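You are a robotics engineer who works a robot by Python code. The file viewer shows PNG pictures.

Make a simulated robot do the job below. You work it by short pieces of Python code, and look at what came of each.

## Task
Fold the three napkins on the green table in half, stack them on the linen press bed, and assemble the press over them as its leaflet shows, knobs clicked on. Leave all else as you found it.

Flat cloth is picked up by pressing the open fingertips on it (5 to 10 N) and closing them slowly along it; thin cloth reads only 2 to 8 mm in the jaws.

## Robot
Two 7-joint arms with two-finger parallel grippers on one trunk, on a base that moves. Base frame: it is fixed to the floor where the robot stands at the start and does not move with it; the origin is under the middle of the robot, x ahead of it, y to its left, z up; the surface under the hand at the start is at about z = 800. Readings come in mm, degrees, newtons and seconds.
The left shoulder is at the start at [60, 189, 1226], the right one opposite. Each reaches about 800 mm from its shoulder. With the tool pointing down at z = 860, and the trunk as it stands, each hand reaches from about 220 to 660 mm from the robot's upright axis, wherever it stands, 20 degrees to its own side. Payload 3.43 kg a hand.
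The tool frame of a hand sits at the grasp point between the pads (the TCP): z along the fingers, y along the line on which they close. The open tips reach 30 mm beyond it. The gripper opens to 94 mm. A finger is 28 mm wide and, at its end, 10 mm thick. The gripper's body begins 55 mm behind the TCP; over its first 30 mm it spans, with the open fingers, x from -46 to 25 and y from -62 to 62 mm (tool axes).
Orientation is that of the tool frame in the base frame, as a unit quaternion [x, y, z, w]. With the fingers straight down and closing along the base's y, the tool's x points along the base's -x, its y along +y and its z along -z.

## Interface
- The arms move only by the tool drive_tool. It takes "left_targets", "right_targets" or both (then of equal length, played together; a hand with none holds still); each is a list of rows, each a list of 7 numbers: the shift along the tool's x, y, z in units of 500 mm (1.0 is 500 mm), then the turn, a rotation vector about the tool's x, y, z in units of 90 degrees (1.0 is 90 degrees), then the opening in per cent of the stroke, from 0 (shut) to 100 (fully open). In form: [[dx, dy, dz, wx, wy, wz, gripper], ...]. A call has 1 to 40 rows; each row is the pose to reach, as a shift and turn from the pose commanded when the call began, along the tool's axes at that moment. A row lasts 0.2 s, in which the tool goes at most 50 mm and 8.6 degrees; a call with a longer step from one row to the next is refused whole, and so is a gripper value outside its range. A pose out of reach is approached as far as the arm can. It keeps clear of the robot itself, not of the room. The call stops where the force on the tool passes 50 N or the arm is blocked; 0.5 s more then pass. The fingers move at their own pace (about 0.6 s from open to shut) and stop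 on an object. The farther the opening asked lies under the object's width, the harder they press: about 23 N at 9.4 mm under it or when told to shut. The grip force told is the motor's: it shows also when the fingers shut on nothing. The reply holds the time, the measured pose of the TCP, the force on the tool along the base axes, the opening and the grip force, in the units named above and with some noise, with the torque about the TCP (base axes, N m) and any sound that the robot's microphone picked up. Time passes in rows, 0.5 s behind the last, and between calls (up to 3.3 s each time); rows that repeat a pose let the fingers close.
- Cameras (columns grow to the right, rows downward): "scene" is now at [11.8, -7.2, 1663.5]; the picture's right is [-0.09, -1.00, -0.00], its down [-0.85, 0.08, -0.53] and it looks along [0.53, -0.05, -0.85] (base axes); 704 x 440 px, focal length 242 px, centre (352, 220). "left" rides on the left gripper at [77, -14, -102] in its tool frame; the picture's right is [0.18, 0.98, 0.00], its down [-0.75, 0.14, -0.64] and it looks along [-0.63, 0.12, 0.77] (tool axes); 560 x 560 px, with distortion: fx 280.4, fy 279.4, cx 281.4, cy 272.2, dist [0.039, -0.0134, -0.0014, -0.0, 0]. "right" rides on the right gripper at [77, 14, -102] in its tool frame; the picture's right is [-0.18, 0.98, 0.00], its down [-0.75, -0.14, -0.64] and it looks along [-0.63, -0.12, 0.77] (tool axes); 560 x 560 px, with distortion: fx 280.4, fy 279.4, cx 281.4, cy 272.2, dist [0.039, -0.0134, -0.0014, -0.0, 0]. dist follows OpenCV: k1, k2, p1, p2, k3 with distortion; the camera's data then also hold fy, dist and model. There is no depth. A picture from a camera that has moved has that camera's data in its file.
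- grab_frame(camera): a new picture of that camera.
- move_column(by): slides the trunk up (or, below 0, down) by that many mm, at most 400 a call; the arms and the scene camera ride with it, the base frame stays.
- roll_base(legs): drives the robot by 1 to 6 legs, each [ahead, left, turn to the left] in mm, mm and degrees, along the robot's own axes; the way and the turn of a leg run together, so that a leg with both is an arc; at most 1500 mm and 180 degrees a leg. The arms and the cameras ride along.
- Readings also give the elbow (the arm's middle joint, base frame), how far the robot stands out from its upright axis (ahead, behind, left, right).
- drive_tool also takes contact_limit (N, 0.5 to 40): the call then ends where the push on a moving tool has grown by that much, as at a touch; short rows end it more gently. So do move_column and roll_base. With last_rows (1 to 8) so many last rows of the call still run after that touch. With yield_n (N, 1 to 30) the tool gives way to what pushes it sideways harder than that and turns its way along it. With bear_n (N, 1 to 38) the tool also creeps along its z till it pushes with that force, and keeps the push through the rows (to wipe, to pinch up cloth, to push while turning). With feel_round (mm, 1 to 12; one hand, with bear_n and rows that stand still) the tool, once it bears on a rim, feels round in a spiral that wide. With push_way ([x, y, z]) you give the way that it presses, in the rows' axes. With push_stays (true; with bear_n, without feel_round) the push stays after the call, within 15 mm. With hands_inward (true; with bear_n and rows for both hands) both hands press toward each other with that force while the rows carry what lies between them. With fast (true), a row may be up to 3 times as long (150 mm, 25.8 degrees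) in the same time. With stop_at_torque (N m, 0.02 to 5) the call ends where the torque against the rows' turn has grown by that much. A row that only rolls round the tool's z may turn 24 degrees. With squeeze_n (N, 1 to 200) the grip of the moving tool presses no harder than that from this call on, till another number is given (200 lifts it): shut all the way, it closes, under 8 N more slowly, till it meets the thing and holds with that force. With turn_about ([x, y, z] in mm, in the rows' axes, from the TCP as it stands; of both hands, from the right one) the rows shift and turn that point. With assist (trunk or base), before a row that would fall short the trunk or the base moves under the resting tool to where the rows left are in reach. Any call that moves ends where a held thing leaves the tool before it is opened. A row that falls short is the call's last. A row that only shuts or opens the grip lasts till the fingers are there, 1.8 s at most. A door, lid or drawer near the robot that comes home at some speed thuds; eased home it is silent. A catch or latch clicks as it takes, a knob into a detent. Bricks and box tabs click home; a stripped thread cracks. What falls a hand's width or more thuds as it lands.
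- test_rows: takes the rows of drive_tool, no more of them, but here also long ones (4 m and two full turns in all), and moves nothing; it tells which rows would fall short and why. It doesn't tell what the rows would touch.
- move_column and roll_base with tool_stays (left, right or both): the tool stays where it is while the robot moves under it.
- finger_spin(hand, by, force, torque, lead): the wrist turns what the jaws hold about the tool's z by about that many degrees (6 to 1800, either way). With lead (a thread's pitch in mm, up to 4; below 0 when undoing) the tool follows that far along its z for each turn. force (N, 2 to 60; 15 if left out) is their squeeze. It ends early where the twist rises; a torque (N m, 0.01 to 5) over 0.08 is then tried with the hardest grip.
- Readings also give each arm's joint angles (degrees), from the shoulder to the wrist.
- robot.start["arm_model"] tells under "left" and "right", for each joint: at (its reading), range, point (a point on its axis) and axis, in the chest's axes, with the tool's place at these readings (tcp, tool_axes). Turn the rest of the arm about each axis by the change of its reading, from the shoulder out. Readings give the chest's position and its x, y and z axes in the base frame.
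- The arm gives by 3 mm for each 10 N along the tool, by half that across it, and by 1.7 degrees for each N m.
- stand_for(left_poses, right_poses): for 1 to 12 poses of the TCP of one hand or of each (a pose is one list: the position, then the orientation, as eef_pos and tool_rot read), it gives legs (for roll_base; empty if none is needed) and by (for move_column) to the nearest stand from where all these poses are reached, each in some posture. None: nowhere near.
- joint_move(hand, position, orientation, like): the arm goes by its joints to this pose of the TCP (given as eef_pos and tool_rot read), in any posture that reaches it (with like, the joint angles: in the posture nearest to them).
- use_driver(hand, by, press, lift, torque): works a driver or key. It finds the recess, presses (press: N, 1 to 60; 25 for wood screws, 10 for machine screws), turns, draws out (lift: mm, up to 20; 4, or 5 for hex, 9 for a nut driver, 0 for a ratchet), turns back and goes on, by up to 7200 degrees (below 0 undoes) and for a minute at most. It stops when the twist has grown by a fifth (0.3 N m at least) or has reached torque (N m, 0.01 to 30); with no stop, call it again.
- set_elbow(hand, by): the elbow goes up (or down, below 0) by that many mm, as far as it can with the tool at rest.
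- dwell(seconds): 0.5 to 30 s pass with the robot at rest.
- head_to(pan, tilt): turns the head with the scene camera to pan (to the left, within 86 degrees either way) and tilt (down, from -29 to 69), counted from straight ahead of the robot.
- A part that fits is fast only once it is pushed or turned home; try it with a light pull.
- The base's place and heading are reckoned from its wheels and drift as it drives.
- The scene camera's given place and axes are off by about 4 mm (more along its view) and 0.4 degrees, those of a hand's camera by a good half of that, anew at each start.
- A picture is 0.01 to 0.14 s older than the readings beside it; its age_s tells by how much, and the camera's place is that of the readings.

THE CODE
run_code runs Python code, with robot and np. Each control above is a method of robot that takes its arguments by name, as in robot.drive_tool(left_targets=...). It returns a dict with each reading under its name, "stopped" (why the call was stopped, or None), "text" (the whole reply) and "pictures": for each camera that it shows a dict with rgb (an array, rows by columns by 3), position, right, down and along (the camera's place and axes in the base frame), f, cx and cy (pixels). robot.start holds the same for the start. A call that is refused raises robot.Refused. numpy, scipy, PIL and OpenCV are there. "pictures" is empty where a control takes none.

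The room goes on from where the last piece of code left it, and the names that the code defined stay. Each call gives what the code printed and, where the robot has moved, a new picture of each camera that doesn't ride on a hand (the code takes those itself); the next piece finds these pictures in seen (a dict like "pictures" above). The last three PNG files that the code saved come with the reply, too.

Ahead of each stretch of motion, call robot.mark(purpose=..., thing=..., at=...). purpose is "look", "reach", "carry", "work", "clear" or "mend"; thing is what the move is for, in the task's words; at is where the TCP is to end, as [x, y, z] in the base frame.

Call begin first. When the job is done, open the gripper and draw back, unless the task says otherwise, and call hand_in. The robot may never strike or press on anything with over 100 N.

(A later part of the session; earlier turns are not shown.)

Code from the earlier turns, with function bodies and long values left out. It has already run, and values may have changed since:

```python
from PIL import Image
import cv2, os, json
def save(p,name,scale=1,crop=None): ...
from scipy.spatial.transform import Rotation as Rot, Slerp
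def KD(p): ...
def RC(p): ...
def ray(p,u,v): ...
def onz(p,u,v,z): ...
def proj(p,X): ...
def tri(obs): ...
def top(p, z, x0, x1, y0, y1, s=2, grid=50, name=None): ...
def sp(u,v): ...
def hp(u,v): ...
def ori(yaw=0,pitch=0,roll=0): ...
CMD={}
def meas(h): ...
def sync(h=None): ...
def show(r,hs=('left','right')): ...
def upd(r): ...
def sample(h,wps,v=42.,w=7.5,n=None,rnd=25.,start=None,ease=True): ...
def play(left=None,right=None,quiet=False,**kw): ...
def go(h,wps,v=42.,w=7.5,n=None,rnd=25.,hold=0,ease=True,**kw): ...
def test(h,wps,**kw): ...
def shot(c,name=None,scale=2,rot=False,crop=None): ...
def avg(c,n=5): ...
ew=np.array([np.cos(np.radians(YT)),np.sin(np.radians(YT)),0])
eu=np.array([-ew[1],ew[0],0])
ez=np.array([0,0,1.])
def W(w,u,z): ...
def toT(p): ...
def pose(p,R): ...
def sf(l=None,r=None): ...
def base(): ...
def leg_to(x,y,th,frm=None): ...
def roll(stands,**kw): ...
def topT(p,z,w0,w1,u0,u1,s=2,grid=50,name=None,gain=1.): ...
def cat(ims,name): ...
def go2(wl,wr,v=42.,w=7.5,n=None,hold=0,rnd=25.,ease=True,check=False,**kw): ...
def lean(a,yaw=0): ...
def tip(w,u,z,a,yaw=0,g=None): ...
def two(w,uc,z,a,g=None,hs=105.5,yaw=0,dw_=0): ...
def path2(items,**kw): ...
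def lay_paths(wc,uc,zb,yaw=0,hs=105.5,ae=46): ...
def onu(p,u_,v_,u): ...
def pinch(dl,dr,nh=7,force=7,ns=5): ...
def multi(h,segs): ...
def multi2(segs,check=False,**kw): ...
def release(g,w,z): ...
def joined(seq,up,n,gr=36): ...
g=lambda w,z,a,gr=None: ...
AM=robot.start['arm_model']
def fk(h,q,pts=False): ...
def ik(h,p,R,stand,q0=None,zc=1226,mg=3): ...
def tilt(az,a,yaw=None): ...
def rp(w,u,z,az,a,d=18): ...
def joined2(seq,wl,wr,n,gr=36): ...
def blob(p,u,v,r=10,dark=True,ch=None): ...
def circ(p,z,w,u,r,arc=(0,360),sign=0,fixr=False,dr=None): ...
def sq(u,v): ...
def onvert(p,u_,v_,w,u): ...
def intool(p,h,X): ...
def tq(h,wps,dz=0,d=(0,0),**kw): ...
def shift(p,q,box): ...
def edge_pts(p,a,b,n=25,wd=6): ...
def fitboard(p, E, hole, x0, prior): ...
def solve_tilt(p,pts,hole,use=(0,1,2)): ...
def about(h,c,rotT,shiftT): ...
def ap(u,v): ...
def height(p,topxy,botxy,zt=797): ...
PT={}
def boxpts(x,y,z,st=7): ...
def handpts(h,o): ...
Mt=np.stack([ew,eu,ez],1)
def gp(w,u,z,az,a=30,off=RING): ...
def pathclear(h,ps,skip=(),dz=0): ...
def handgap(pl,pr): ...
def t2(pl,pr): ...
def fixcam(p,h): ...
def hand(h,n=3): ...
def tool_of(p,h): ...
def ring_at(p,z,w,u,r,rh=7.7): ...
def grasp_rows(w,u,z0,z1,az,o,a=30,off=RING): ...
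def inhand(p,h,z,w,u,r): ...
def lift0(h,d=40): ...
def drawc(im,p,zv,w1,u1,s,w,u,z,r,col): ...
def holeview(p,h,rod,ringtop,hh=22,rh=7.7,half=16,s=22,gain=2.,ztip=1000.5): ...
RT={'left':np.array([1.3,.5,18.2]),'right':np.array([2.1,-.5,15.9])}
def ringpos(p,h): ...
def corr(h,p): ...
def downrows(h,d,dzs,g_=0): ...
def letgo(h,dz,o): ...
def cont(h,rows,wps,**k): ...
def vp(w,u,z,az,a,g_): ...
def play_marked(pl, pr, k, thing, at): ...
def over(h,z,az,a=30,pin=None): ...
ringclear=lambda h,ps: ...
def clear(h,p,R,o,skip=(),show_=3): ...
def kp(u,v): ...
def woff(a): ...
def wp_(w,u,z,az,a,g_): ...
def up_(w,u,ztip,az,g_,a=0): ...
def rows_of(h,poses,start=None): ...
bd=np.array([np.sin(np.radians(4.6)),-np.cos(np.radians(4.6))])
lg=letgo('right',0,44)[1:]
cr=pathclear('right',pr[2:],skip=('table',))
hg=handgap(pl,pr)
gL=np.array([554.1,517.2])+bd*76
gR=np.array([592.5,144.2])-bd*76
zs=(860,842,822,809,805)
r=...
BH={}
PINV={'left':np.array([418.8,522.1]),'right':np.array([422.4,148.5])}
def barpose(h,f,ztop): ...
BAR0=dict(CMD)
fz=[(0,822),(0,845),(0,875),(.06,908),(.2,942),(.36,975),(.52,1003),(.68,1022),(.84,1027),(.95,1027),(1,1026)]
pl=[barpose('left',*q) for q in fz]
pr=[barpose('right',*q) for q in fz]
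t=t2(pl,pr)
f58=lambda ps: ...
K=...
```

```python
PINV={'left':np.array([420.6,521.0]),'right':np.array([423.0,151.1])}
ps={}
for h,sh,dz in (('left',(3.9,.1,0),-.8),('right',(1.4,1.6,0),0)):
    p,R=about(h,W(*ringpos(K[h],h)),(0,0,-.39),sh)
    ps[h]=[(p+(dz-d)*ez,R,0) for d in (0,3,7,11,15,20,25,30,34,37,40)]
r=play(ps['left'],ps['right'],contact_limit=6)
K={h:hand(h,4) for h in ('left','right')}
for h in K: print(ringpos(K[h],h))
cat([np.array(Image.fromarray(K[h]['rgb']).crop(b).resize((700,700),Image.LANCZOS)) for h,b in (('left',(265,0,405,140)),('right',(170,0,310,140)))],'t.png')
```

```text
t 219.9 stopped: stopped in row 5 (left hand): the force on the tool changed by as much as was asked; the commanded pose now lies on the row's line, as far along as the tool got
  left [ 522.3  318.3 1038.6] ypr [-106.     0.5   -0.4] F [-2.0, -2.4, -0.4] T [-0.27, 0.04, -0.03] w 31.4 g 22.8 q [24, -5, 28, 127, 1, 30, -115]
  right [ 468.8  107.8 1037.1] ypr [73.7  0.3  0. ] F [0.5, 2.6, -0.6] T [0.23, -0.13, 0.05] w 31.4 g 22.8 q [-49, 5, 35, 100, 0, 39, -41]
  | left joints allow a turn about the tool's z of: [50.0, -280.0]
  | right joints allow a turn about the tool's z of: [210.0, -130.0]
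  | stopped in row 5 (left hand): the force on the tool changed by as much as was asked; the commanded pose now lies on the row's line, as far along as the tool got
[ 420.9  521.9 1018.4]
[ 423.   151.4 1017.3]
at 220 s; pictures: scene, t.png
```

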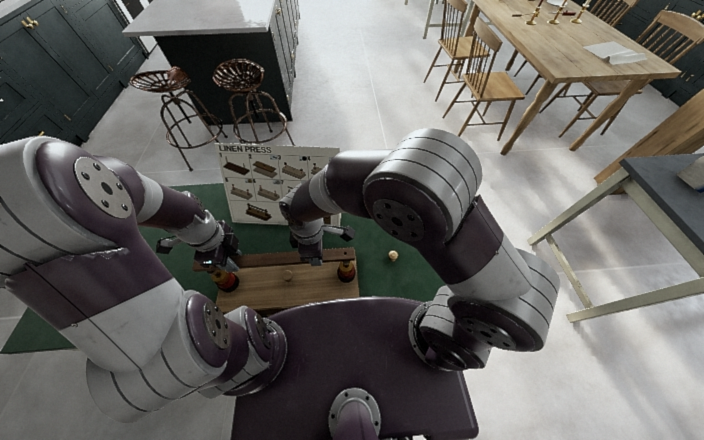

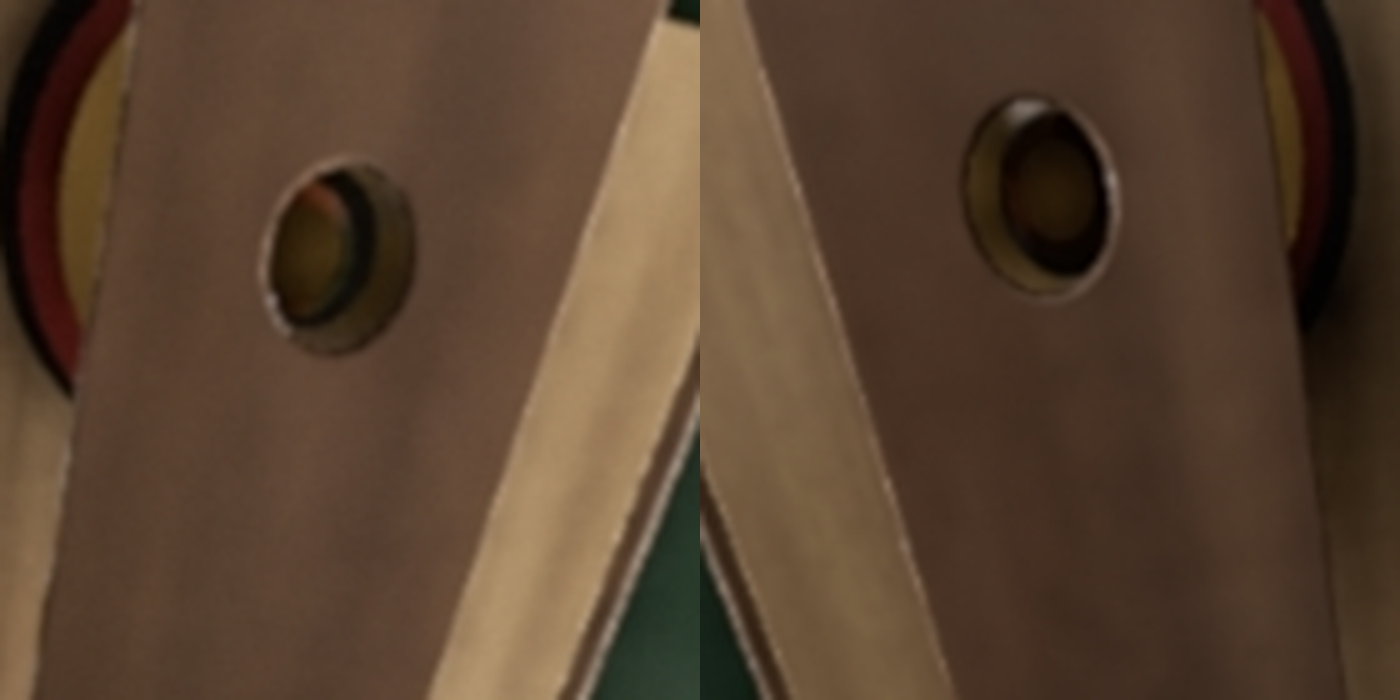

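```python
K={h:hand(h,8) for h in ('left','right')}
cat([holeview(K[h],h,PINV[h],RT[h],hh=16,rh=4.5,half=10,s=36,gain=2.6,ztip=1002) for h in K],'t.png')
```

```text
left ring top [ 420.9  521.9 1018.4] cam [ 404.   524.7 1139.3]
right ring top [ 423.   151.4 1017.3] cam [ 407.9  152.1 1139.7]
at 220 s; pictures: t.png
```

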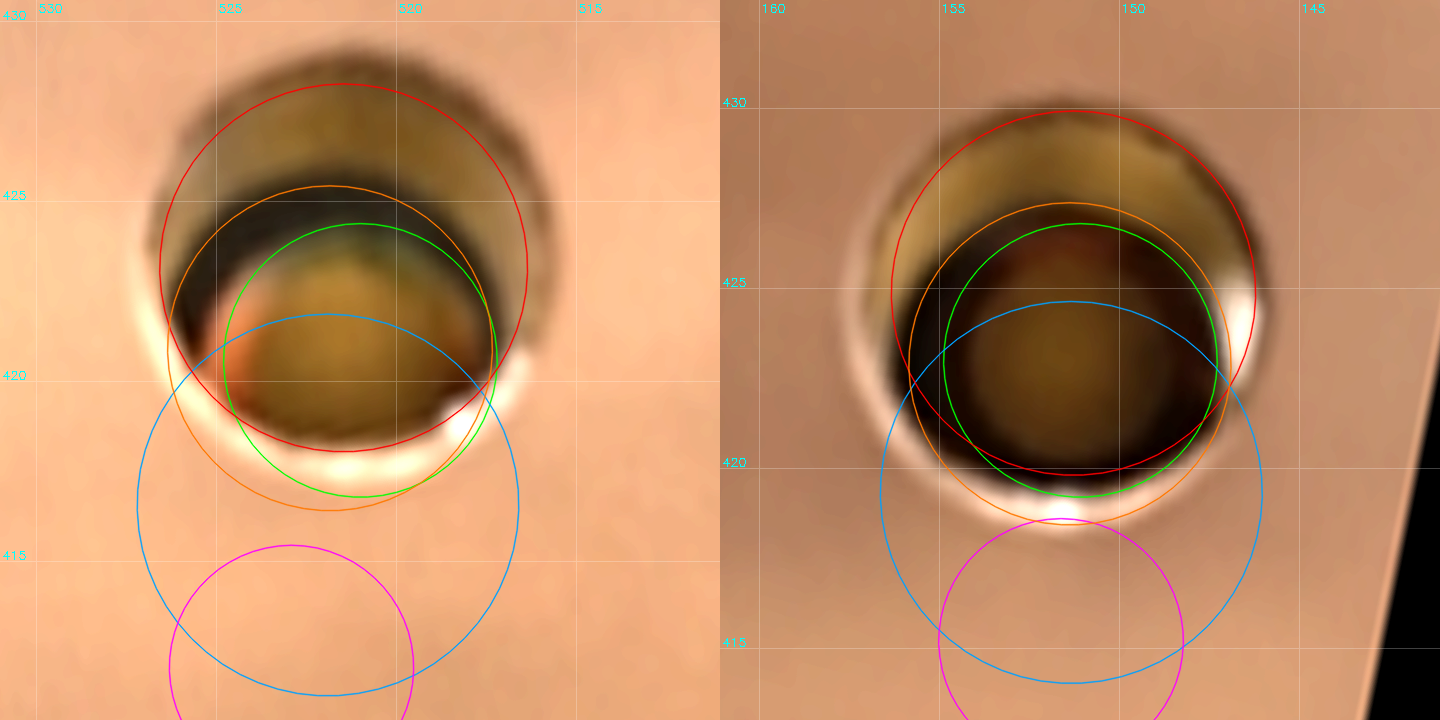

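```python
ps={}
for h,sh in (('left',(-.9,-.2,0)),('right',(-.1,-.1,0))):
    p,R=about(h,W(*ringpos(K[h],h)),(0,0,.12),sh)
    ps[h]=[(p-d*ez,R,0) for d in (0,2,5,9,14,19,23,26,29,32)]
r=play(ps['left'],ps['right'],contact_limit=9)
K={h:hand(h,4) for h in ('left','right')}
for h in K: print(ringpos(K[h],h))
cat([np.array(Image.fromarray(K[h]['rgb']).crop(b).resize((700,700),Image.LANCZOS)) for h,b in (('left',(265,0,405,140)),('right',(170,0,310,140)))],'t.png')
```

```text
t 222.5 stopped: stopped in row 10 (right hand): the force on the tool changed by as much as was asked; the commanded pose now lies on the row's line, as far along as the tool got
  left [ 522.1  318.1 1012.2] ypr [-105.9    0.7   -0.2] F [-1.4, -1.4, -0.1] T [-0.24, -0.04, -0.08] w 31.4 g 22.6 q [24, -2, 31, 127, 1, 24, -116]
  right [ 468.8  107.5 1012. ] ypr [74.  -0.1 -0.1] F [1.0, 1.0, 2.5] T [0.14, -0.08, 0.08] w 31.4 g 23.3 q [-49, 7, 37, 100, 0, 35, -40]
  | left joints allow a turn about the tool's z of: [50.0, -280.0]
  | right joints allow a turn about the tool's z of: [210.0, -130.0]
  | stopped in row 10 (right hand): the force on the tool changed by as much as was asked; the commanded pose now lies on the row's line, as far along as the tool got
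[420.6 521.5 991.7]
[423.5 150.9 992.7]
at 223 s; pictures: scene, t.png
```

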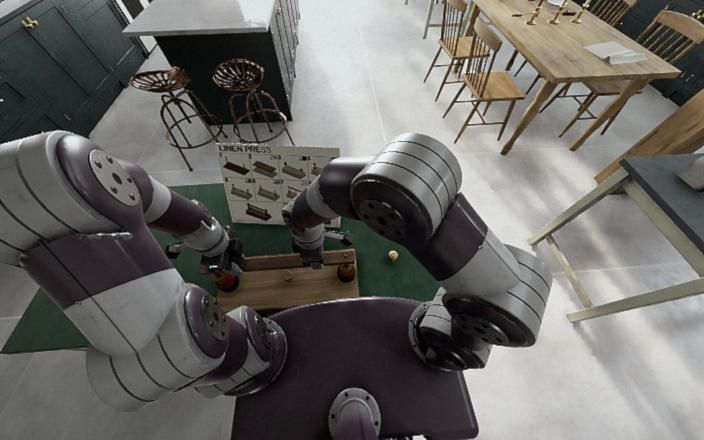

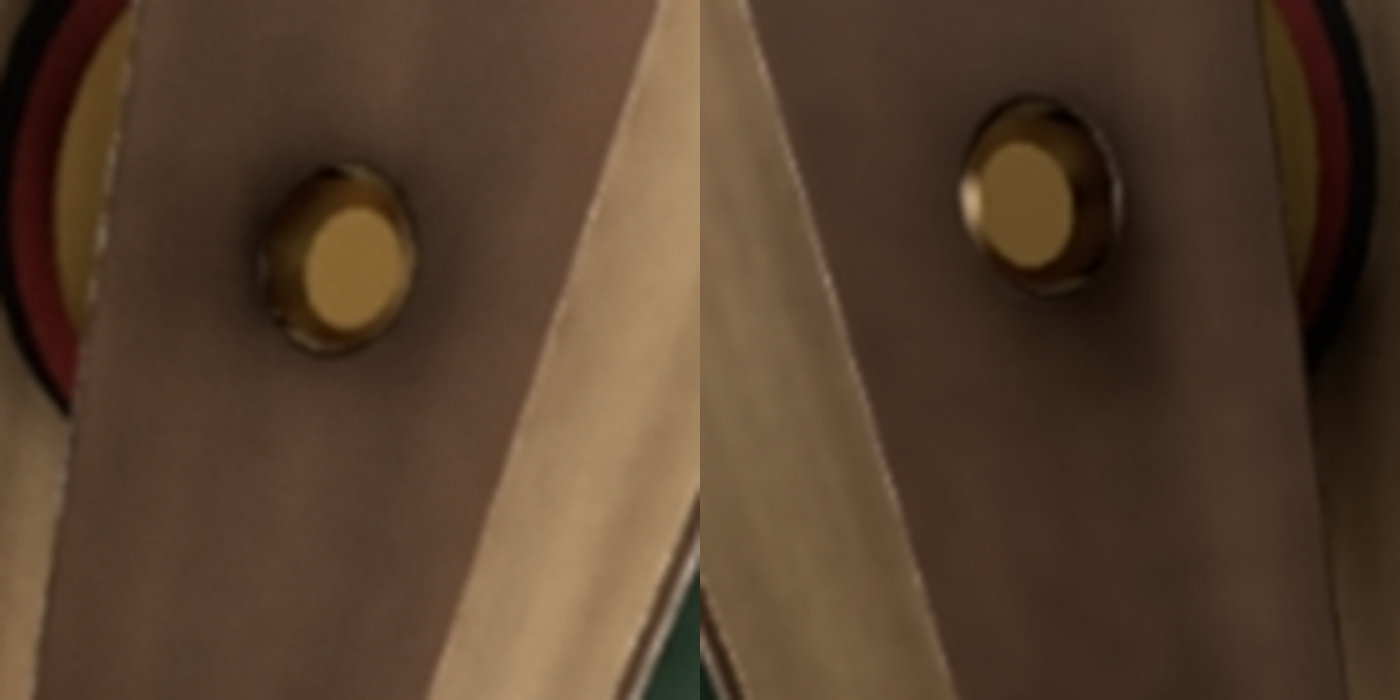

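```python
ps=avg('scene',4);pl_=hand('left');pr_=hand('right')
save(ps,'s.png',2);
cat([np.array(pl_['rgb']).astype(np.uint8),np.array(pr_['rgb']).astype(np.uint8)],'h.png')
```

```text
at 223 s; pictures: s.png, h.png
```

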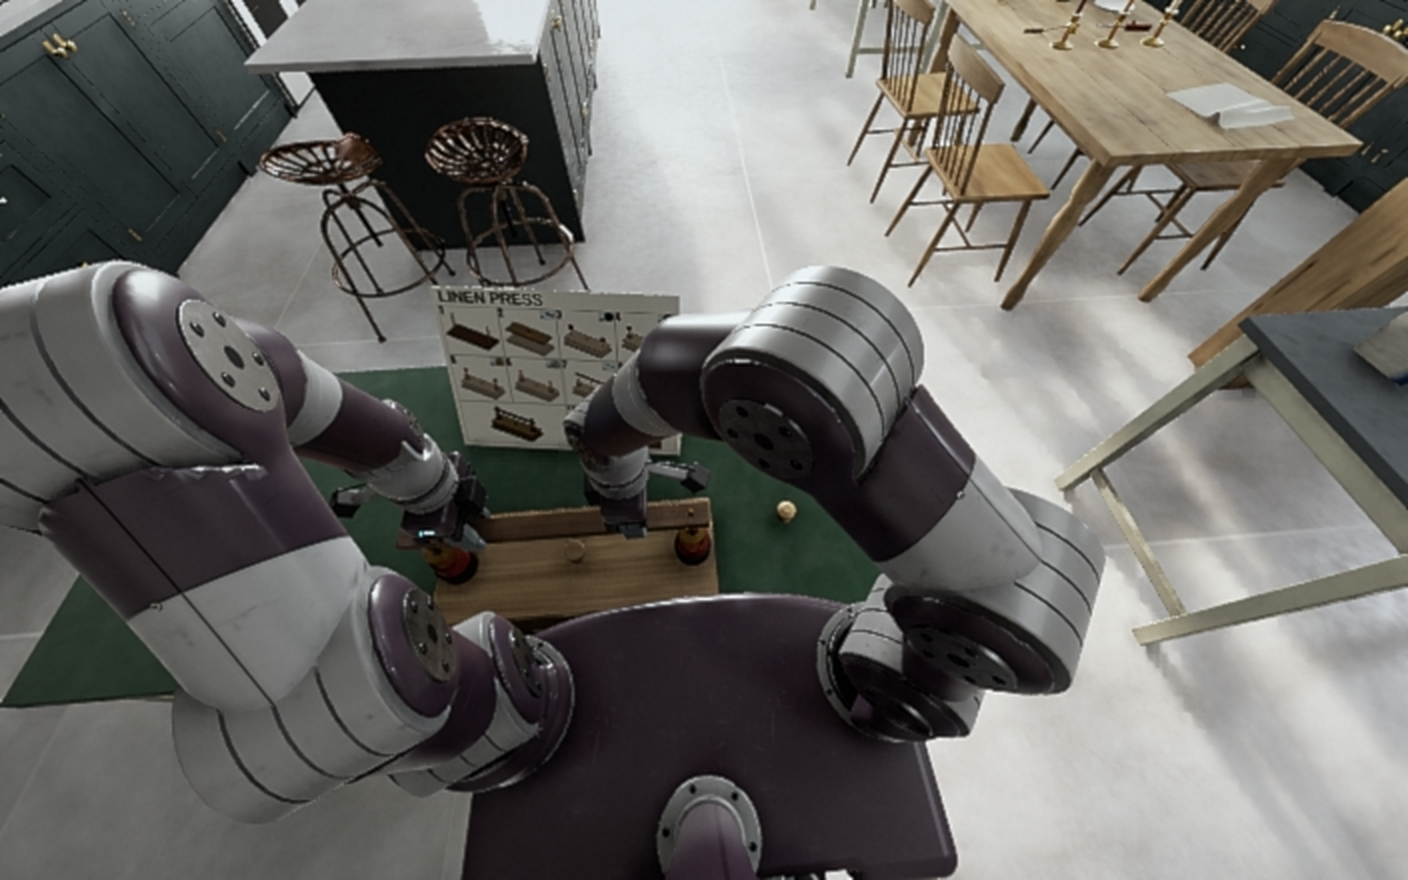

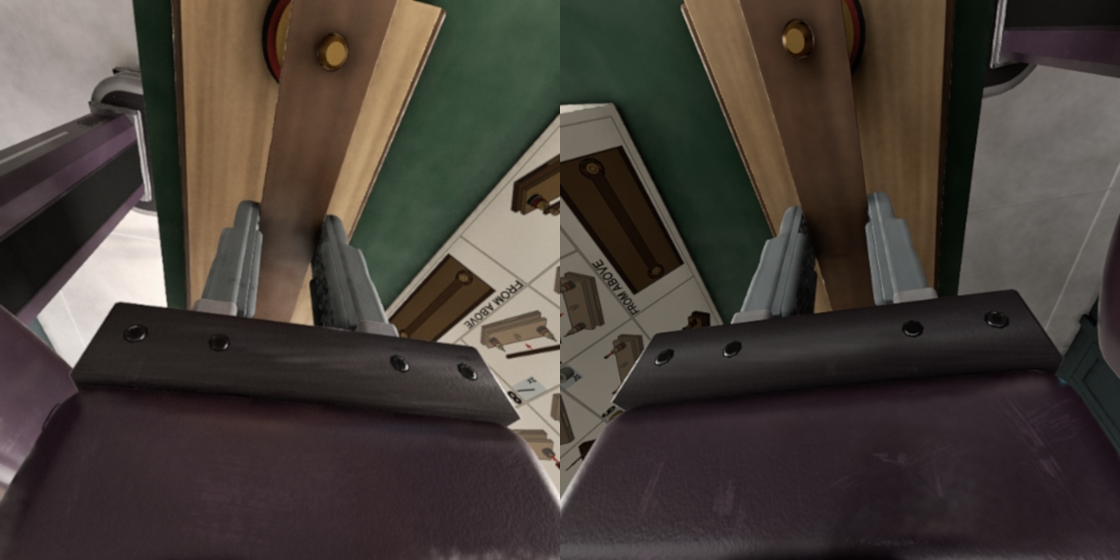

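```python
def clear2(h,ps):
    # clearance to the assembled bar + pins
    out=[]
    for p,R,g_ in ps:
        Q=(R.apply(handpts(h,g_*.94))+p)@Mt
        if h=='left': Q=Q-np.array([-1,5,0])
        q=np.abs(Q-np.array([421.5,332,984]))-np.array([16,208,8]);out.append((np.linalg.norm(np.maximum(q,0),axis=1)+np.minimum(q.max(1),0)).min())
    return np.round(out).astype(int).tolist()
pL,RL=CMD['left'];pR,RR=CMD['right']
l0=[(pL,RL,58),(pL,RL,58),(pL+12*ez,RL,58),(pL+38*ez,RL,58)]
r0=[(pR,RR,58),(pR,RR,58),(pR+12*ez,RR,58),(pR+38*ez,RR,58)]
Ln=cont('left',l0,[(W(418,480,1062),RL,58),(W(410,590,1062),RL,70),(W(390,730,1030),tilt(90,0),80)])
K1=(483,-16)
Rn=cont('right',r0,[(W(426,195,1062),RR,58),(W(450,70,1056),tilt(270,0),58),(W(K1[0],K1[1],990),tilt(270,0),58),up_(K1[0],K1[1],862,270,58)])
print(len(Ln),len(Rn),t2(Ln,Rn))
print(pathclear('left',Ln,('bar',)),pathclear('right',Rn,('bar',)))
print(clear2('left',Ln),clear2('right',Rn))
st=(135.9,159.3,-0.2)
for nm,(w,u,zt) in dict(k1=(483,-16,807),pR=(423,151,1000),pRh=(423,151,1022),k2=(738.5,80,807),pL=(423,518,1000),pLh=(423,518,1025)).items():
    for az,a in [(270,0),(270,-10),(240,0),(240,-10),(210,-10)]:
        p,R,_=up_(w,u,zt,az,0,a);q,e=ik('right',p,R,st,zc=1156)
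        print(nm,az,a,np.round(q).astype(int).tolist(),round(e,1),clear('right',p,R,52,('bar','knob1','knob1t','knob2','knob2t','table','rodR','rodL'),2))
print(AM['right']['range'])
```

```text
12 14 every row is in reach
[(36.3, 'rodL', 5), (57.2, 'whL', 5), (74.3, 'stackL3', 0), (90.6, 'stackL2', 0)] [(28.5, 'rodR', 6), (32.1, 'knob1t', 13), (36.7, 'knob1', 13), (52.7, 'whR', 6)]
[10, 10, 10, 30, 36, 41, 41, 48, 76, 112, 151, 167] [9, 9, 9, 29, 36, 39, 37, 41, 62, 90, 102, 96, 92, 92]
k1 270 0 [-3, 30, 42, 105, 1, 3, -88] 0.0 [(87.7, 'stackR'), (88.4, 'board')]
k1 270 -10 [5, 28, 46, 102, 64, 11, -159] 0.0 [(104.0, 'stackR'), (105.2, 'board')]
k1 240 0 [-3, 30, 42, 105, 1, 3, -58] 0.0 [(66.0, 'board'), (68.3, 'stackR')]
k1 240 -10 [5, 32, 40, 111, -56, -11, -9] 0.0 [(80.1, 'stackR'), (81.0, 'board')]
k1 210 -10 [1, 29, 43, 112, -23, -14, -9] 0.0 [(71.1, 'board'), (82.0, 'stackR')]
pR 270 0 [-38, 0, 29, 116, 0, 35, -52] 0.0 [(26.9, 'whR'), (74.1, 'stackR3')]
pR 270 -10 [-31, -3, 29, 121, 18, 28, -75] 0.0 [(25.6, 'whR'), (71.8, 'stackR3')]
pR 240 0 [-38, 0, 29, 116, 0, 35, -22] 0.0 [(27.5, 'whR'), (74.2, 'stackR3')]
pR 240 -10 [-35, -4, 29, 124, 11, 22, -36] 0.0 [(26.3, 'whR'), (71.9, 'stackR3')]
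pR 210 -10 [-40, -5, 29, 125, -4, 21, 13] 0.0 [(25.2, 'whR'), (71.7, 'stackR3')]
pRh 270 0 [-38, -2, 27, 115, 0, 39, -52] 0.0 [(47.6, 'whR'), (96.1, 'stackR3')]
pRh 270 -10 [-31, -5, 27, 121, 16, 33, -72] 0.0 [(45.7, 'whR'), (93.7, 'stackR3')]
pRh 240 0 [-38, -2, 27, 115, 0, 39, -22] 0.0 [(47.9, 'whR'), (96.1, 'stackR3')]
pRh 240 -10 [-35, -7, 27, 124, 9, 27, -33] 0.0 [(46.1, 'whR'), (93.8, 'stackR3')]
pRh 210 -10 [-40, -8, 27, 125, -3, 26, 12] 0.0 [(45.5, 'whR'), (93.7, 'stackR3')]
k2 270 0 [-12, 85, -11, 54, 0, 52, -79] 0.5 [(14.3, 'leaflet'), (41.5, 'leaffoot')]
k2 270 -10 [-7, 75, 11, 42, 13, 52, -91] 0.0 [(37.9, 'leaflet'), (42.1, 'leaffoot')]
k2 240 0 [-12, 85, -11, 54, 0, 52, -49] 0.5 [(3.3, 'leaflet'), (33.5, 'leaffoot')]
k2 240 -10 [-8, 68, 16, 49, 12, 41, -61] 0.0 [(15.2, 'leaflet'), (34.0, 'leaffoot')]
k2 210 -10 [-10, 64, 19, 53, 6, 35, -25] 0.0 [(13.5, 'leaflet'), (23.9, 'leaffoot')]
pL 270 0 [-67, 61, -12, 69, 0, 52, -23] 43.0 [(26.8, 'whL'), (74.1, 'stackL3')]
pL 270 -10 [-66, 61, -12, 67, 5, 52, -27] 12.6 [(26.1, 'whL'), (71.9, 'stackL3')]
pL 240 0 [-67, 61, -12, 69, 0, 52, 7] 43.1 [(27.2, 'whL'), (74.1, 'stackL3')]
pL 240 -10 [-68, 61, -12, 67, -2, 52, 9] 10.0 [(26.3, 'whL'), (71.9, 'stackL3')]
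pL 210 -10 [-70, 61, -12, 68, -8, 52, 43] 17.2 [(26.8, 'whL'), (72.0, 'stackL3')]
pLh 270 0 [-67, 58, -12, 70, 0, 52, -23] 48.7 [(50.5, 'whL'), (99.1, 'stackL3')]
pLh 270 -10 [-66, 58, -12, 69, 5, 52, -27] 18.3 [(49.0, 'whL'), (96.8, 'stackL3')]
pLh 240 0 [-67, 58, -12, 70, 0, 52, 7] 48.8 [(50.6, 'whL'), (99.1, 'stackL3')]
pLh 240 -10 [-68, 58, -12, 69, -2, 52, 8] 15.7 [(49.1, 'whL'), (96.8, 'stackL3')]
pLh 210 -10 [-70, 58, -12, 69, -8, 52, 43] 22.9 [(49.3, 'whL'), (96.9, 'stackL3')]
[[-129.0, 129.0], [-18.0, 155.0], [-26.0, 95.0], [2.0, 147.0], [-164.0, 164.0], [-115.0, 55.0], [-172.0, 172.0]]
at 223 s; pictures: scene
```

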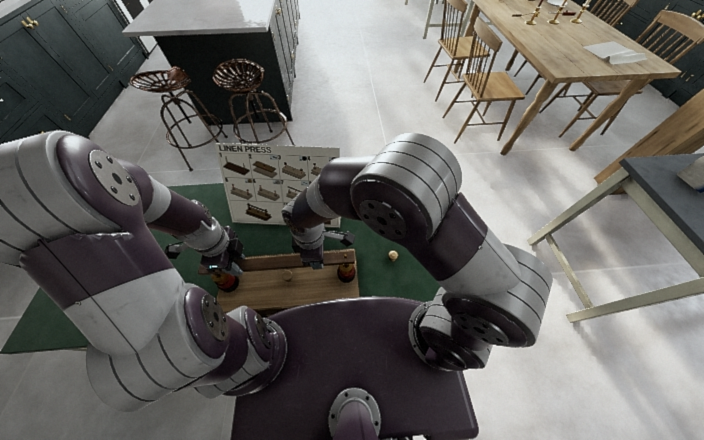

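```python
KN=np.array([0,0,18.])
def kp(w,u,z,az,a,g_=0):
    R=tilt(az,a);return W(w,u,z)-R.apply(KN),R,g_
for nm,(w,u,z) in dict(k2=(738.5,80,821),k2h=(738.5,80,870),pL=(423,518,1014),pLh=(423,518,1045),pLu=(423,518,1070)).items():
    for az,a in [(270,-20),(255,-20),(255,-25),(240,-20),(240,-25)]:
        p,R,_=kp(w,u,z,az,a);q,e=ik('right',p,R,st,zc=1156)
        print(nm,az,a,np.round(q).astype(int).tolist(),round(e,1),clear('right',p,R,52,('bar','knob1','knob1t','knob2','knob2t','rodR','rodL'),3),clear2('right',[(p,R,55)]))
print(robot.test_rows(right_targets=rows_of('right',[kp(423,518,1045,255,-20),kp(423,518,1014,255,-20)]))['text'])
print(robot.test_rows(right_targets=rows_of('right',[kp(423,518,1045,255,-25),kp(423,518,1014,255,-25)]))['text'])
```

```text
k2 270 -20 [-4, 76, 8, 46, 26, 52, -103] 0.0 [(6.4, 'table'), (39.8, 'leaffoot'), (49.8, 'leaflet')] [245]
k2 255 -20 [-4, 68, 17, 49, 29, 43, -92] 0.0 [(6.4, 'table'), (34.5, 'leaflet'), (39.8, 'leaffoot')] [246]
k2 255 -25 [-2, 68, 18, 50, 37, 43, -100] 0.0 [(5.7, 'table'), (39.8, 'leaffoot'), (41.5, 'leaflet')] [246]
k2 240 -20 [-5, 63, 21, 55, 31, 34, -80] 0.0 [(6.4, 'table'), (24.4, 'leaflet'), (32.3, 'leaffoot')] [231]
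k2 240 -25 [-3, 62, 22, 57, 42, 32, -92] 0.0 [(5.7, 'table'), (28.8, 'leaflet'), (32.5, 'leaffoot')] [231]
k2h 270 -20 [-4, 67, 13, 47, -155, -55, 79] 0.0 [(47.0, 'leaflet'), (55.4, 'table'), (71.5, 'leaffoot')] [241]
k2h 255 -20 [-4, 61, 18, 53, 27, 45, -90] 0.0 [(34.1, 'leaflet'), (55.4, 'table'), (71.5, 'leaffoot')] [240]
k2h 255 -25 [-2, 60, 19, 54, 35, 45, -98] 0.0 [(41.6, 'leaflet'), (54.7, 'table'), (72.6, 'leaffoot')] [240]
k2h 240 -20 [-5, 56, 21, 58, 28, 36, -77] 0.0 [(19.3, 'leaflet'), (55.4, 'table'), (67.6, 'leaffoot')] [228]
k2h 240 -25 [-3, 55, 23, 61, 39, 34, -88] 0.0 [(26.2, 'leaflet'), (54.7, 'table'), (68.8, 'leaffoot')] [227]
pL 270 -20 [-64, 45, 16, 57, 12, 45, -33] 0.0 [(25.7, 'whL'), (72.1, 'stackL3'), (94.9, 'stackL2')] [10]
pL 255 -20 [-66, 43, 16, 59, 5, 42, -12] 0.0 [(25.7, 'whL'), (72.1, 'stackL3'), (94.9, 'stackL2')] [10]
pL 255 -25 [-66, 39, 19, 64, 7, 33, -15] 0.0 [(24.9, 'whL'), (71.4, 'stackL3'), (94.2, 'stackL2')] [10]
pL 240 -20 [-68, 43, 16, 59, -4, 42, 11] 0.0 [(25.9, 'whL'), (72.1, 'stackL3'), (94.9, 'stackL2')] [7]
pL 240 -25 [-69, 39, 19, 64, -7, 33, 13] 0.0 [(25.1, 'whL'), (71.4, 'stackL3'), (94.2, 'stackL2')] [7]
pLh 270 -20 [-64, 43, 14, 56, 12, 49, -32] 0.0 [(54.6, 'whL'), (103.0, 'stackL3'), (125.9, 'stackL2')] [38]
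pLh 255 -20 [-66, 42, 15, 58, 4, 46, -11] 0.0 [(54.6, 'whL'), (103.1, 'stackL3'), (125.9, 'stackL2')] [38]
pLh 255 -25 [-66, 37, 18, 64, 7, 37, -14] 0.0 [(53.8, 'whL'), (102.3, 'stackL3'), (125.2, 'stackL2')] [37]
pLh 240 -20 [-68, 42, 15, 58, -4, 46, 10] 0.0 [(54.7, 'whL'), (103.1, 'stackL3'), (125.9, 'stackL2')] [37]
pLh 240 -25 [-69, 37, 18, 64, -6, 37, 13] 0.0 [(53.9, 'whL'), (102.3, 'stackL3'), (125.2, 'stackL2')] [36]
pLu 270 -20 [-64, 45, 6, 59, 11, 52, -32] 0.0 [(79.1, 'whL'), (128.0, 'stackL3'), (150.9, 'stackL2')] [62]
pLu 255 -20 [-66, 41, 14, 56, 4, 50, -11] 0.0 [(79.1, 'whL'), (128.0, 'stackL3'), (150.9, 'stackL2')] [62]
pLu 255 -25 [-66, 36, 16, 63, 6, 41, -13] 0.0 [(78.3, 'whL'), (127.3, 'stackL3'), (150.2, 'stackL2')] [62]
pLu 240 -20 [-68, 41, 14, 56, -4, 50, 10] 0.0 [(79.1, 'whL'), (128.0, 'stackL3'), (150.9, 'stackL2')] [62]
pLu 240 -25 [-69, 36, 16, 63, -5, 40, 12] 0.0 [(78.4, 'whL'), (127.3, 'stackL3'), (150.2, 'stackL2')] [61]
right hand would fall short: row 1, 2 (row 1: the arm would meet the other arm; short by 120.0 mm and 10.0 degrees; no clear posture reaches the last pose from here; it does with the base 71.0 mm ahead and 71.0 to the left; it does with the tool turned by [8.0, -28.0, -7.0] degrees about the base axes; with assist the robot looks for a place from which the rows are in reach)
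right hand would fall short: row 1, 2 (row 1: the arm would meet the other arm; short by 115.0 mm and 12.0 degrees; no clear posture reaches the last pose from here; it does with the base 71.0 mm ahead and 71.0 to the left; it does with the tool turned by [9.0, -27.0, -9.0] degrees about the base axes; with assist the robot looks for a place from which the rows are in reach)
at 223 s; pictures: scene
```

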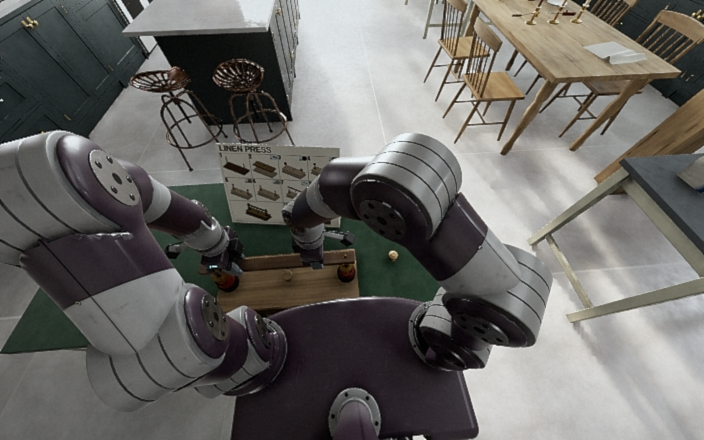

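```python
for az,a in [(255,-20),(255,-25),(265,-22)]:
    pl=[Ln[5],Ln[8],Ln[-1],Ln[-1],Ln[-1],Ln[-1]]
    pr=[Rn[3],Rn[5],kp(480,200,1060,az,a),kp(440,400,1060,az,a),kp(423,518,1045,az,a),kp(423,518,1012,az,a)]
    print(az,a,t2(pl,pr),handgap(pl,pr))
```

```text
255 -20 every row is in reach 134
255 -25 every row is in reach 143
265 -22 every row is in reach 148
at 223 s; pictures: scene
```

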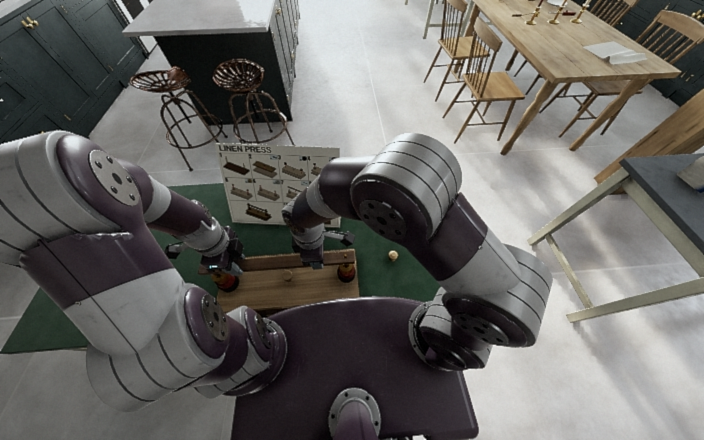

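```python
robot.mark(purpose='clear',thing='press bar',at=list(map(float,Rn[3][0])))
r=play_marked(Ln,Rn,4,'knob',Rn[-1][0])
pk1=hand('right',4)
c=circ(pk1,827,483,-16,15.2);print(c)
a=topT(pk1,827,450,516,-50,16,8,grid=10,gain=1.3)
cat([np.array(pk1['rgb']).astype(np.uint8),a],'h.png')
```

```text
t 227.2 stopped: None
  left [ 568.9  602.1 1031.3] ypr [-105.4   -0.2   -0.1] F [-0.2, 0.1, 0.3] T [-0.02, -0.03, 0.0] w 73.9 g 0.1 q [63, 25, 22, 86, 0, 46, -153]
  right [ 461.7 -144.4  891.5] ypr [74.9 -0.   0.2] F [-0.1, 0.0, 0.9] T [-0.02, -0.03, 0.01] w 54.4 g 0.1 q [-2, 19, 46, 106, 0, 9, -88]
  | left joints allow a turn about the tool's z of: [20.0, -320.0]
  | right joints allow a turn about the tool's z of: [260.0, -80.0]
[485.3 -20.7  15.2]
Traceback (most recent call last):
  File "code100", line 6, in <module>
    cat([np.array(pk1['rgb']).astype(np.uint8),a],'h.png')
    ~~~^^^^^^^^^^^^^^^^^^^^^^^^^^^^^^^^^^^^^^^^^^^^^^^^^^^
  File "code10", line 20, in cat
    def cat(ims,name): Image.fromarray(np.concatenate(ims,1)).save(name)
                                       ~~~~~~~~~~~~~~^^^^^^^
ValueError: all the input array dimensions except for the concatenation axis must match exactly, but along dimension 0, the array at index 0 has size 560 and the array at index 1 has size 528
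at 227 s; pictures: scene
```

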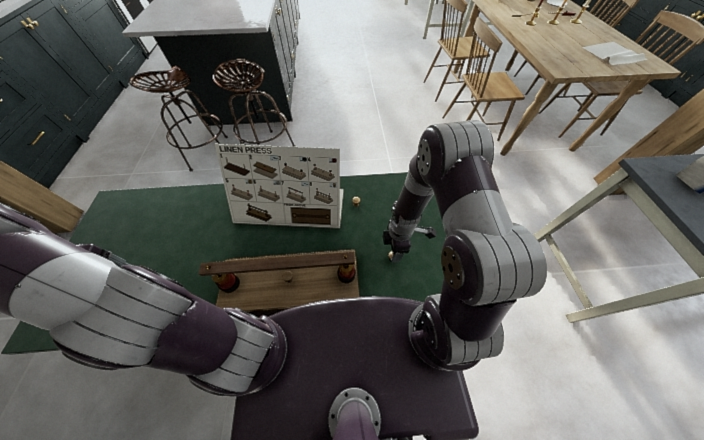

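```python
def drawring(im,p,w,u,z,r,col,x0,y0,s):
    a=np.linspace(0,2*np.pi,48,endpoint=False)
    uv=proj(p,(w+r*np.cos(a))[:,None]*ew+(u+r*np.sin(a))[:,None]*eu+z*ez)
    for x,y in uv: cv2.circle(im,(int(round((x-x0+.5)*s-.5)),int(round((y-y0+.5)*s-.5))),1,col,-1)
def zoom(p,X,half=45,s=6,gain=1.3,rings=()):
    c=proj(p,np.array([X]))[0];x0,y0=int(c[0]-half),int(c[1]-half)
    src=np.pad(np.array(p['rgb'],float),((200,200),(200,200),(0,0)))[y0+200:y0+200+2*half,x0+200:x0+200+2*half]
    im=cv2.resize(np.clip(src*gain,0,255).astype(np.uint8),None,fx=s,fy=s,interpolation=cv2.INTER_CUBIC)
    for w,u,z,r,col in rings: drawring(im,p,w,u,z,r,col,x0,y0,s)
    return im
X=W(485,-20,820)
cat([np.array(pk1['rgb']).astype(np.uint8),zoom(pk1,X,40,7),zoom(pk1,X,40,7,rings=[(485.3,-20.7,827,15.2,(0,255,0)),(485.3,-20.7,799,11.5,(255,0,255))])],'h.png')
print(toT(pk1['position']))
```

```text
[469.3 -92.4 994.5]
at 227 s; pictures: h.png
```

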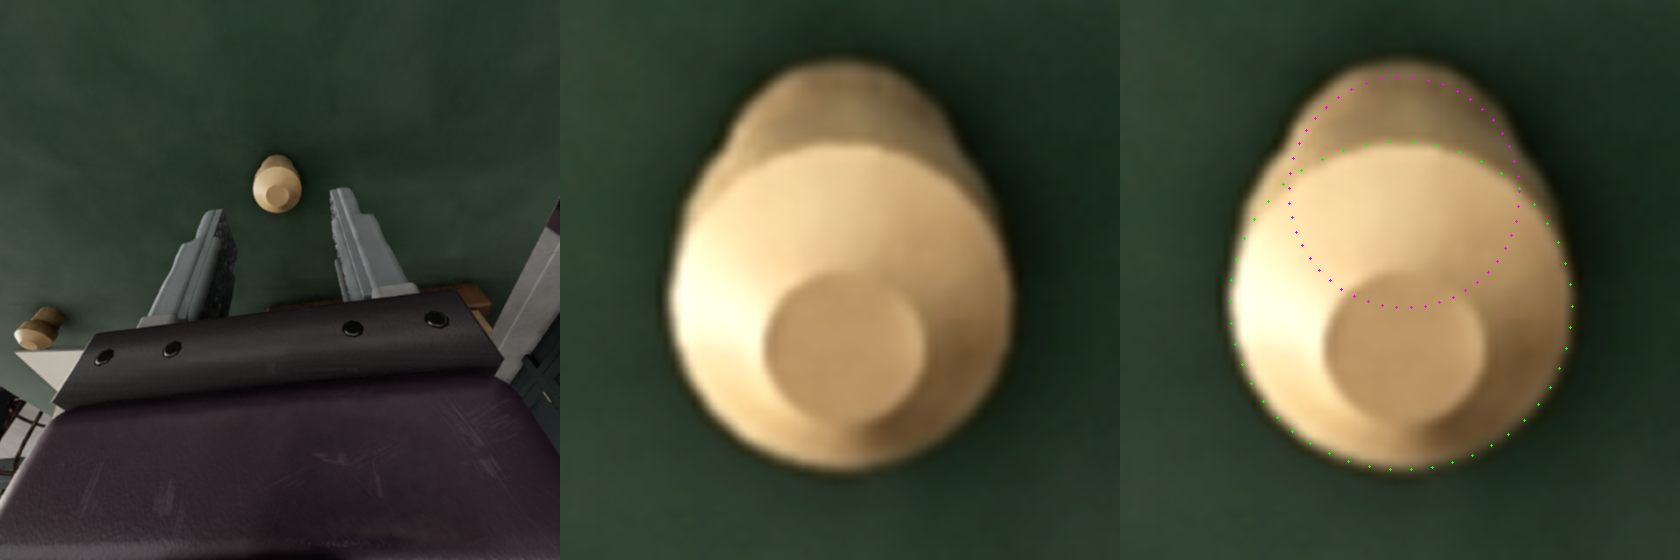

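```python
X2=W(738.5,79,818)
def sideview(p,w,u,half=26,z0=792,z1=848,s=10,gain=1.3):
    c=toT(p['position']);d=np.array([w-c[0],u-c[1]]);d/=np.linalg.norm(d);e=np.array([d[1],-d[0]])
    zs=z1-(np.arange(int((z1-z0)*s))+.5)/s;xs=-half+(np.arange(int(2*half*s))+.5)/s
    Z,Xs=np.meshgrid(zs,xs,indexing='ij')
    P=(w+Xs.ravel()*e[0])[:,None]*ew+(u+Xs.ravel()*e[1])[:,None]*eu+Z.ravel()[:,None]*ez
    uv=proj(p,P).reshape(*Z.shape,2).astype(np.float32)
    im=cv2.remap(np.clip(np.array(p['rgb'],float)*gain,0,255).astype(np.uint8),uv[...,0],uv[...,1],cv2.INTER_CUBIC)
    ov=im.copy()
    for z in range(int(np.ceil(z0/5))*5,int(z1),5): cv2.line(ov,(0,int((z1-z)*s)),(im.shape[1],int((z1-z)*s)),(255,255,255),1);cv2.putText(im,str(z),(2,int((z1-z)*s)-2),0,.4,(0,255,255),1)
    for x in range(-int(half//5)*5,int(half)+1,5): cv2.line(ov,(int((x+half)*s),0),(int((x+half)*s),im.shape[0]),(255,255,255) if x else (255,0,0),1)
    print('elev',np.degrees(np.arctan2(c[2]-(z0+z1)/2,np.hypot(w-c[0],u-c[1]))))
    return cv2.addWeighted(im,.75,ov,.25,0)
cat([zoom(pk1,X2,40,7),sideview(pk1,738.5,79,z0=788,z1=844)],'h.png')
print(circ(pk1,835,485.3,-20.7,7),circ(pk1,799,485.3,-20.7,12.5,arc=(205,315),fixr=True))
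```

```text
elev 29.220888133313
[484.9 -21.    6.9] [485.4 -21.2  12.5]
at 227 s; pictures: h.png
```

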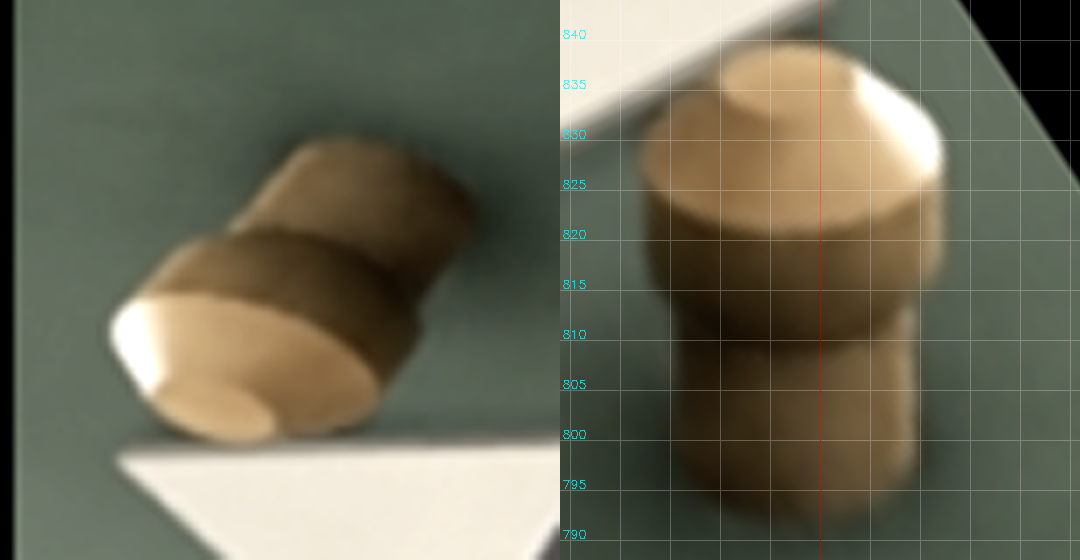

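```python
K1=(485.3,-21.4)
gpose=up_(*K1,808.5,270,58)
robot.mark(purpose='reach',thing='knob',at=list(map(float,gpose[0])))
ps=sample('right',[up_(*K1,842,270,58),gpose],v=22,rnd=10)
ps+=[(gpose[0],gpose[1],0)]*2
r=play(right=ps)
pk1g=hand('right',4)
c=circ(pk1g,828.5,*K1,15.1);ct=circ(pk1g,836.5,*K1,6.9);cb=circ(pk1g,799,*K1,12,arc=(205,315),fixr=True);print(c,ct,cb)
cat([np.array(pk1g['rgb']).astype(np.uint8),zoom(pk1g,W(*K1,820),56,5,rings=[(*c[:2],828.5,c[2],(0,255,0)),(*cb[:2],799,12,(255,0,255)),(*ct[:2],836.5,ct[2],(255,0,0))])],'h.png')
print(toT(tool_of(pk1g,'right')[0]))
```

```text
t 229.1 stopped: None
  right [ 462.7 -149.8  837.2] ypr [75.  -0.   0.3] F [-0.4, -0.2, 0.6] T [0.01, -0.07, 0.0] w 28.5 g 23.3 q [-2, 29, 49, 99, -1, 3, -88]
  | right joints allow a turn about the tool's z of: [360.0, -240.0]
[486.3 -21.1  15. ] [485.9 -21.7   6.8] [486.4 -21.6  12. ]
[485.8 -22.3 837.2]
at 229 s; pictures: scene, h.png
```

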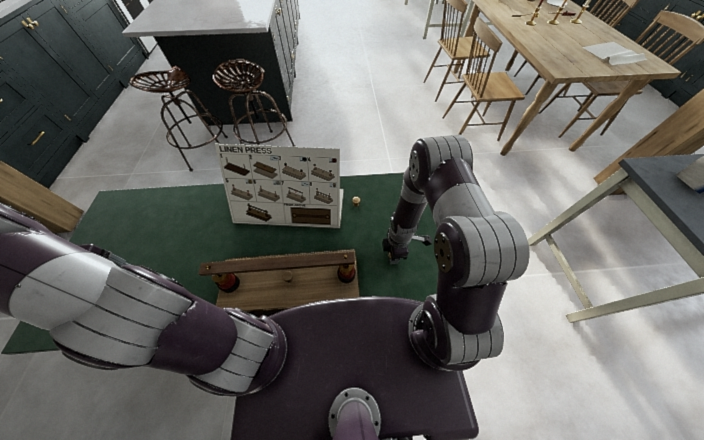

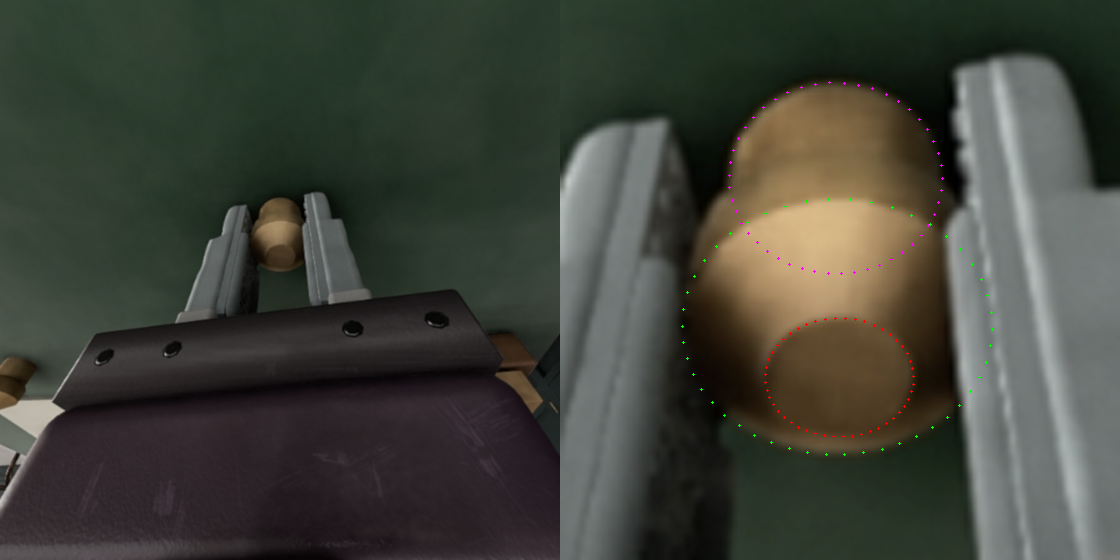

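```python
RT['right']=intool(pk1g,'right',W(486.3,-21.5,799));print(RT['right'])
PINR=(422.6,150.5)
hov=over('right',1013,270,0,PINR)
ps=sample('right',[lift0('right',45),over('right',960,270,0,(465,30)),over('right',1030,270,0,(440,90)),over('right',1030,270,0,(424,146)),hov],v=40,rnd=22)
print(len(ps),robot.test_rows(right_targets=rows_of('right',ps))['text'],pathclear('right',ps,('bar','knob1','knob1t','table')),clear2('right',ps))
print([np.round(toT(p+R.apply(RT['right']))).tolist() for p,R,_ in ps])
robot.mark(purpose='carry',thing='knob',at=list(map(float,hov[0])))
r=play(right=ps)
ph=hand('right',5)
t,R=tool_of(ph,'right');kb=toT(t+R.apply(RT['right']));print('knob bottom',kb)
cat([np.array(ph['rgb']).astype(np.uint8),zoom(ph,W(*PINR,1008),40,7,gain=1.6,rings=[(kb[0],kb[1],kb[2],12,(255,0,255)),(*PINR,1002,2.6,(0,255,0)),(*PINR,992,3.9,(0,160,255))]),zoom(ph,W(*PINR,1008),40,7,gain=1.6)],'h.png')
```

```text
[-0.9 -0.6 38.2]
10 every row is in reach [(20.2, 'rodR', 9), (45.2, 'whR', 9), (93.9, 'stackR3', 5), (97.4, 'stackR2', 0)] [97, 92, 79, 69, 77, 58, 46, 46, 42, 29]
[[486.0, -20.0, 819.0], [484.0, -15.0, 856.0], [478.0, -0.0, 891.0], [471.0, 15.0, 925.0], [464.0, 31.0, 959.0], [455.0, 54.0, 988.0], [445.0, 78.0, 1015.0], [435.0, 108.0, 1030.0], [425.0, 141.0, 1026.0], [423.0, 150.0, 1013.0]]
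t 231.5 stopped: None
  right [ 446.3   31.6 1051.2] ypr [74.9 -0.   0.2] F [-0.1, -0.5, 0.5] T [0.05, -0.04, 0.0] w 28.5 g 22.6 q [-38, -2, 30, 116, 0, 36, -52]
  | right joints allow a turn about the tool's z of: [220.0, -120.0]
knob bottom [ 422.9  149.4 1012.8]
at 231 s; pictures: scene, h.png
```

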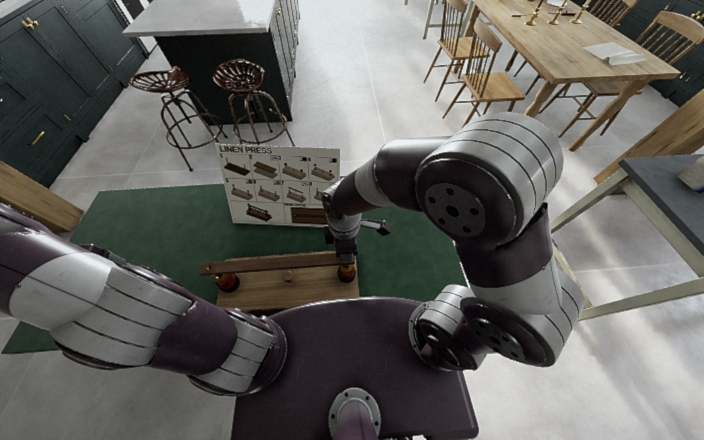

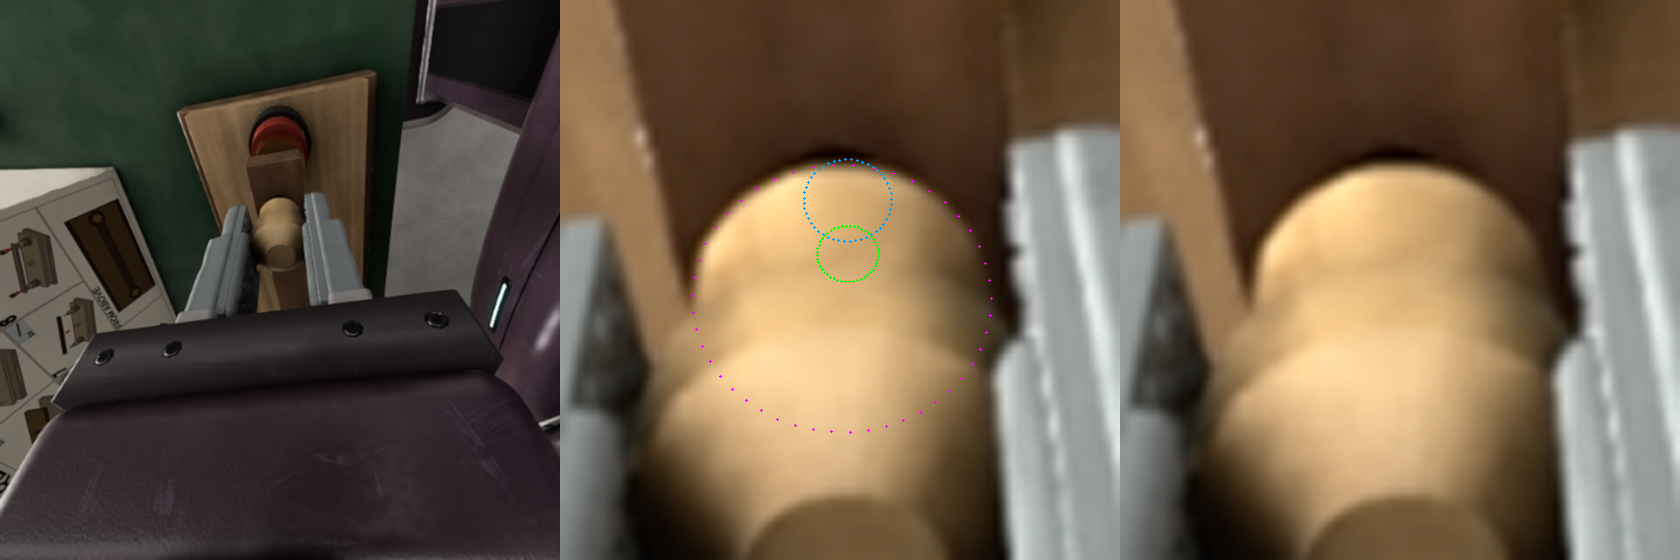

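```python
a=topT(pr_,992,400,446,120,176,10,grid=5,gain=2.5)
b=topT(ph,992,400,446,120,176,10,grid=5,gain=2.5)
cat([a,b],'h.png')
print('pin top in earlier picture',circ(pr_,1002,422.8,151,2.7),'cam',toT(pr_['position']),toT(ph['position']))
ps=avg('scene',6)
cat([zoom(ps,W(422,148,1000),24,11,gain=2.)],'s.png')
```

```text
pin top in earlier picture [422.8 151.3   2.9] cam [ 407.9  152.4 1115.1] [ 408.1   72.9 1154.2]
at 231 s; pictures: h.png, s.png
```

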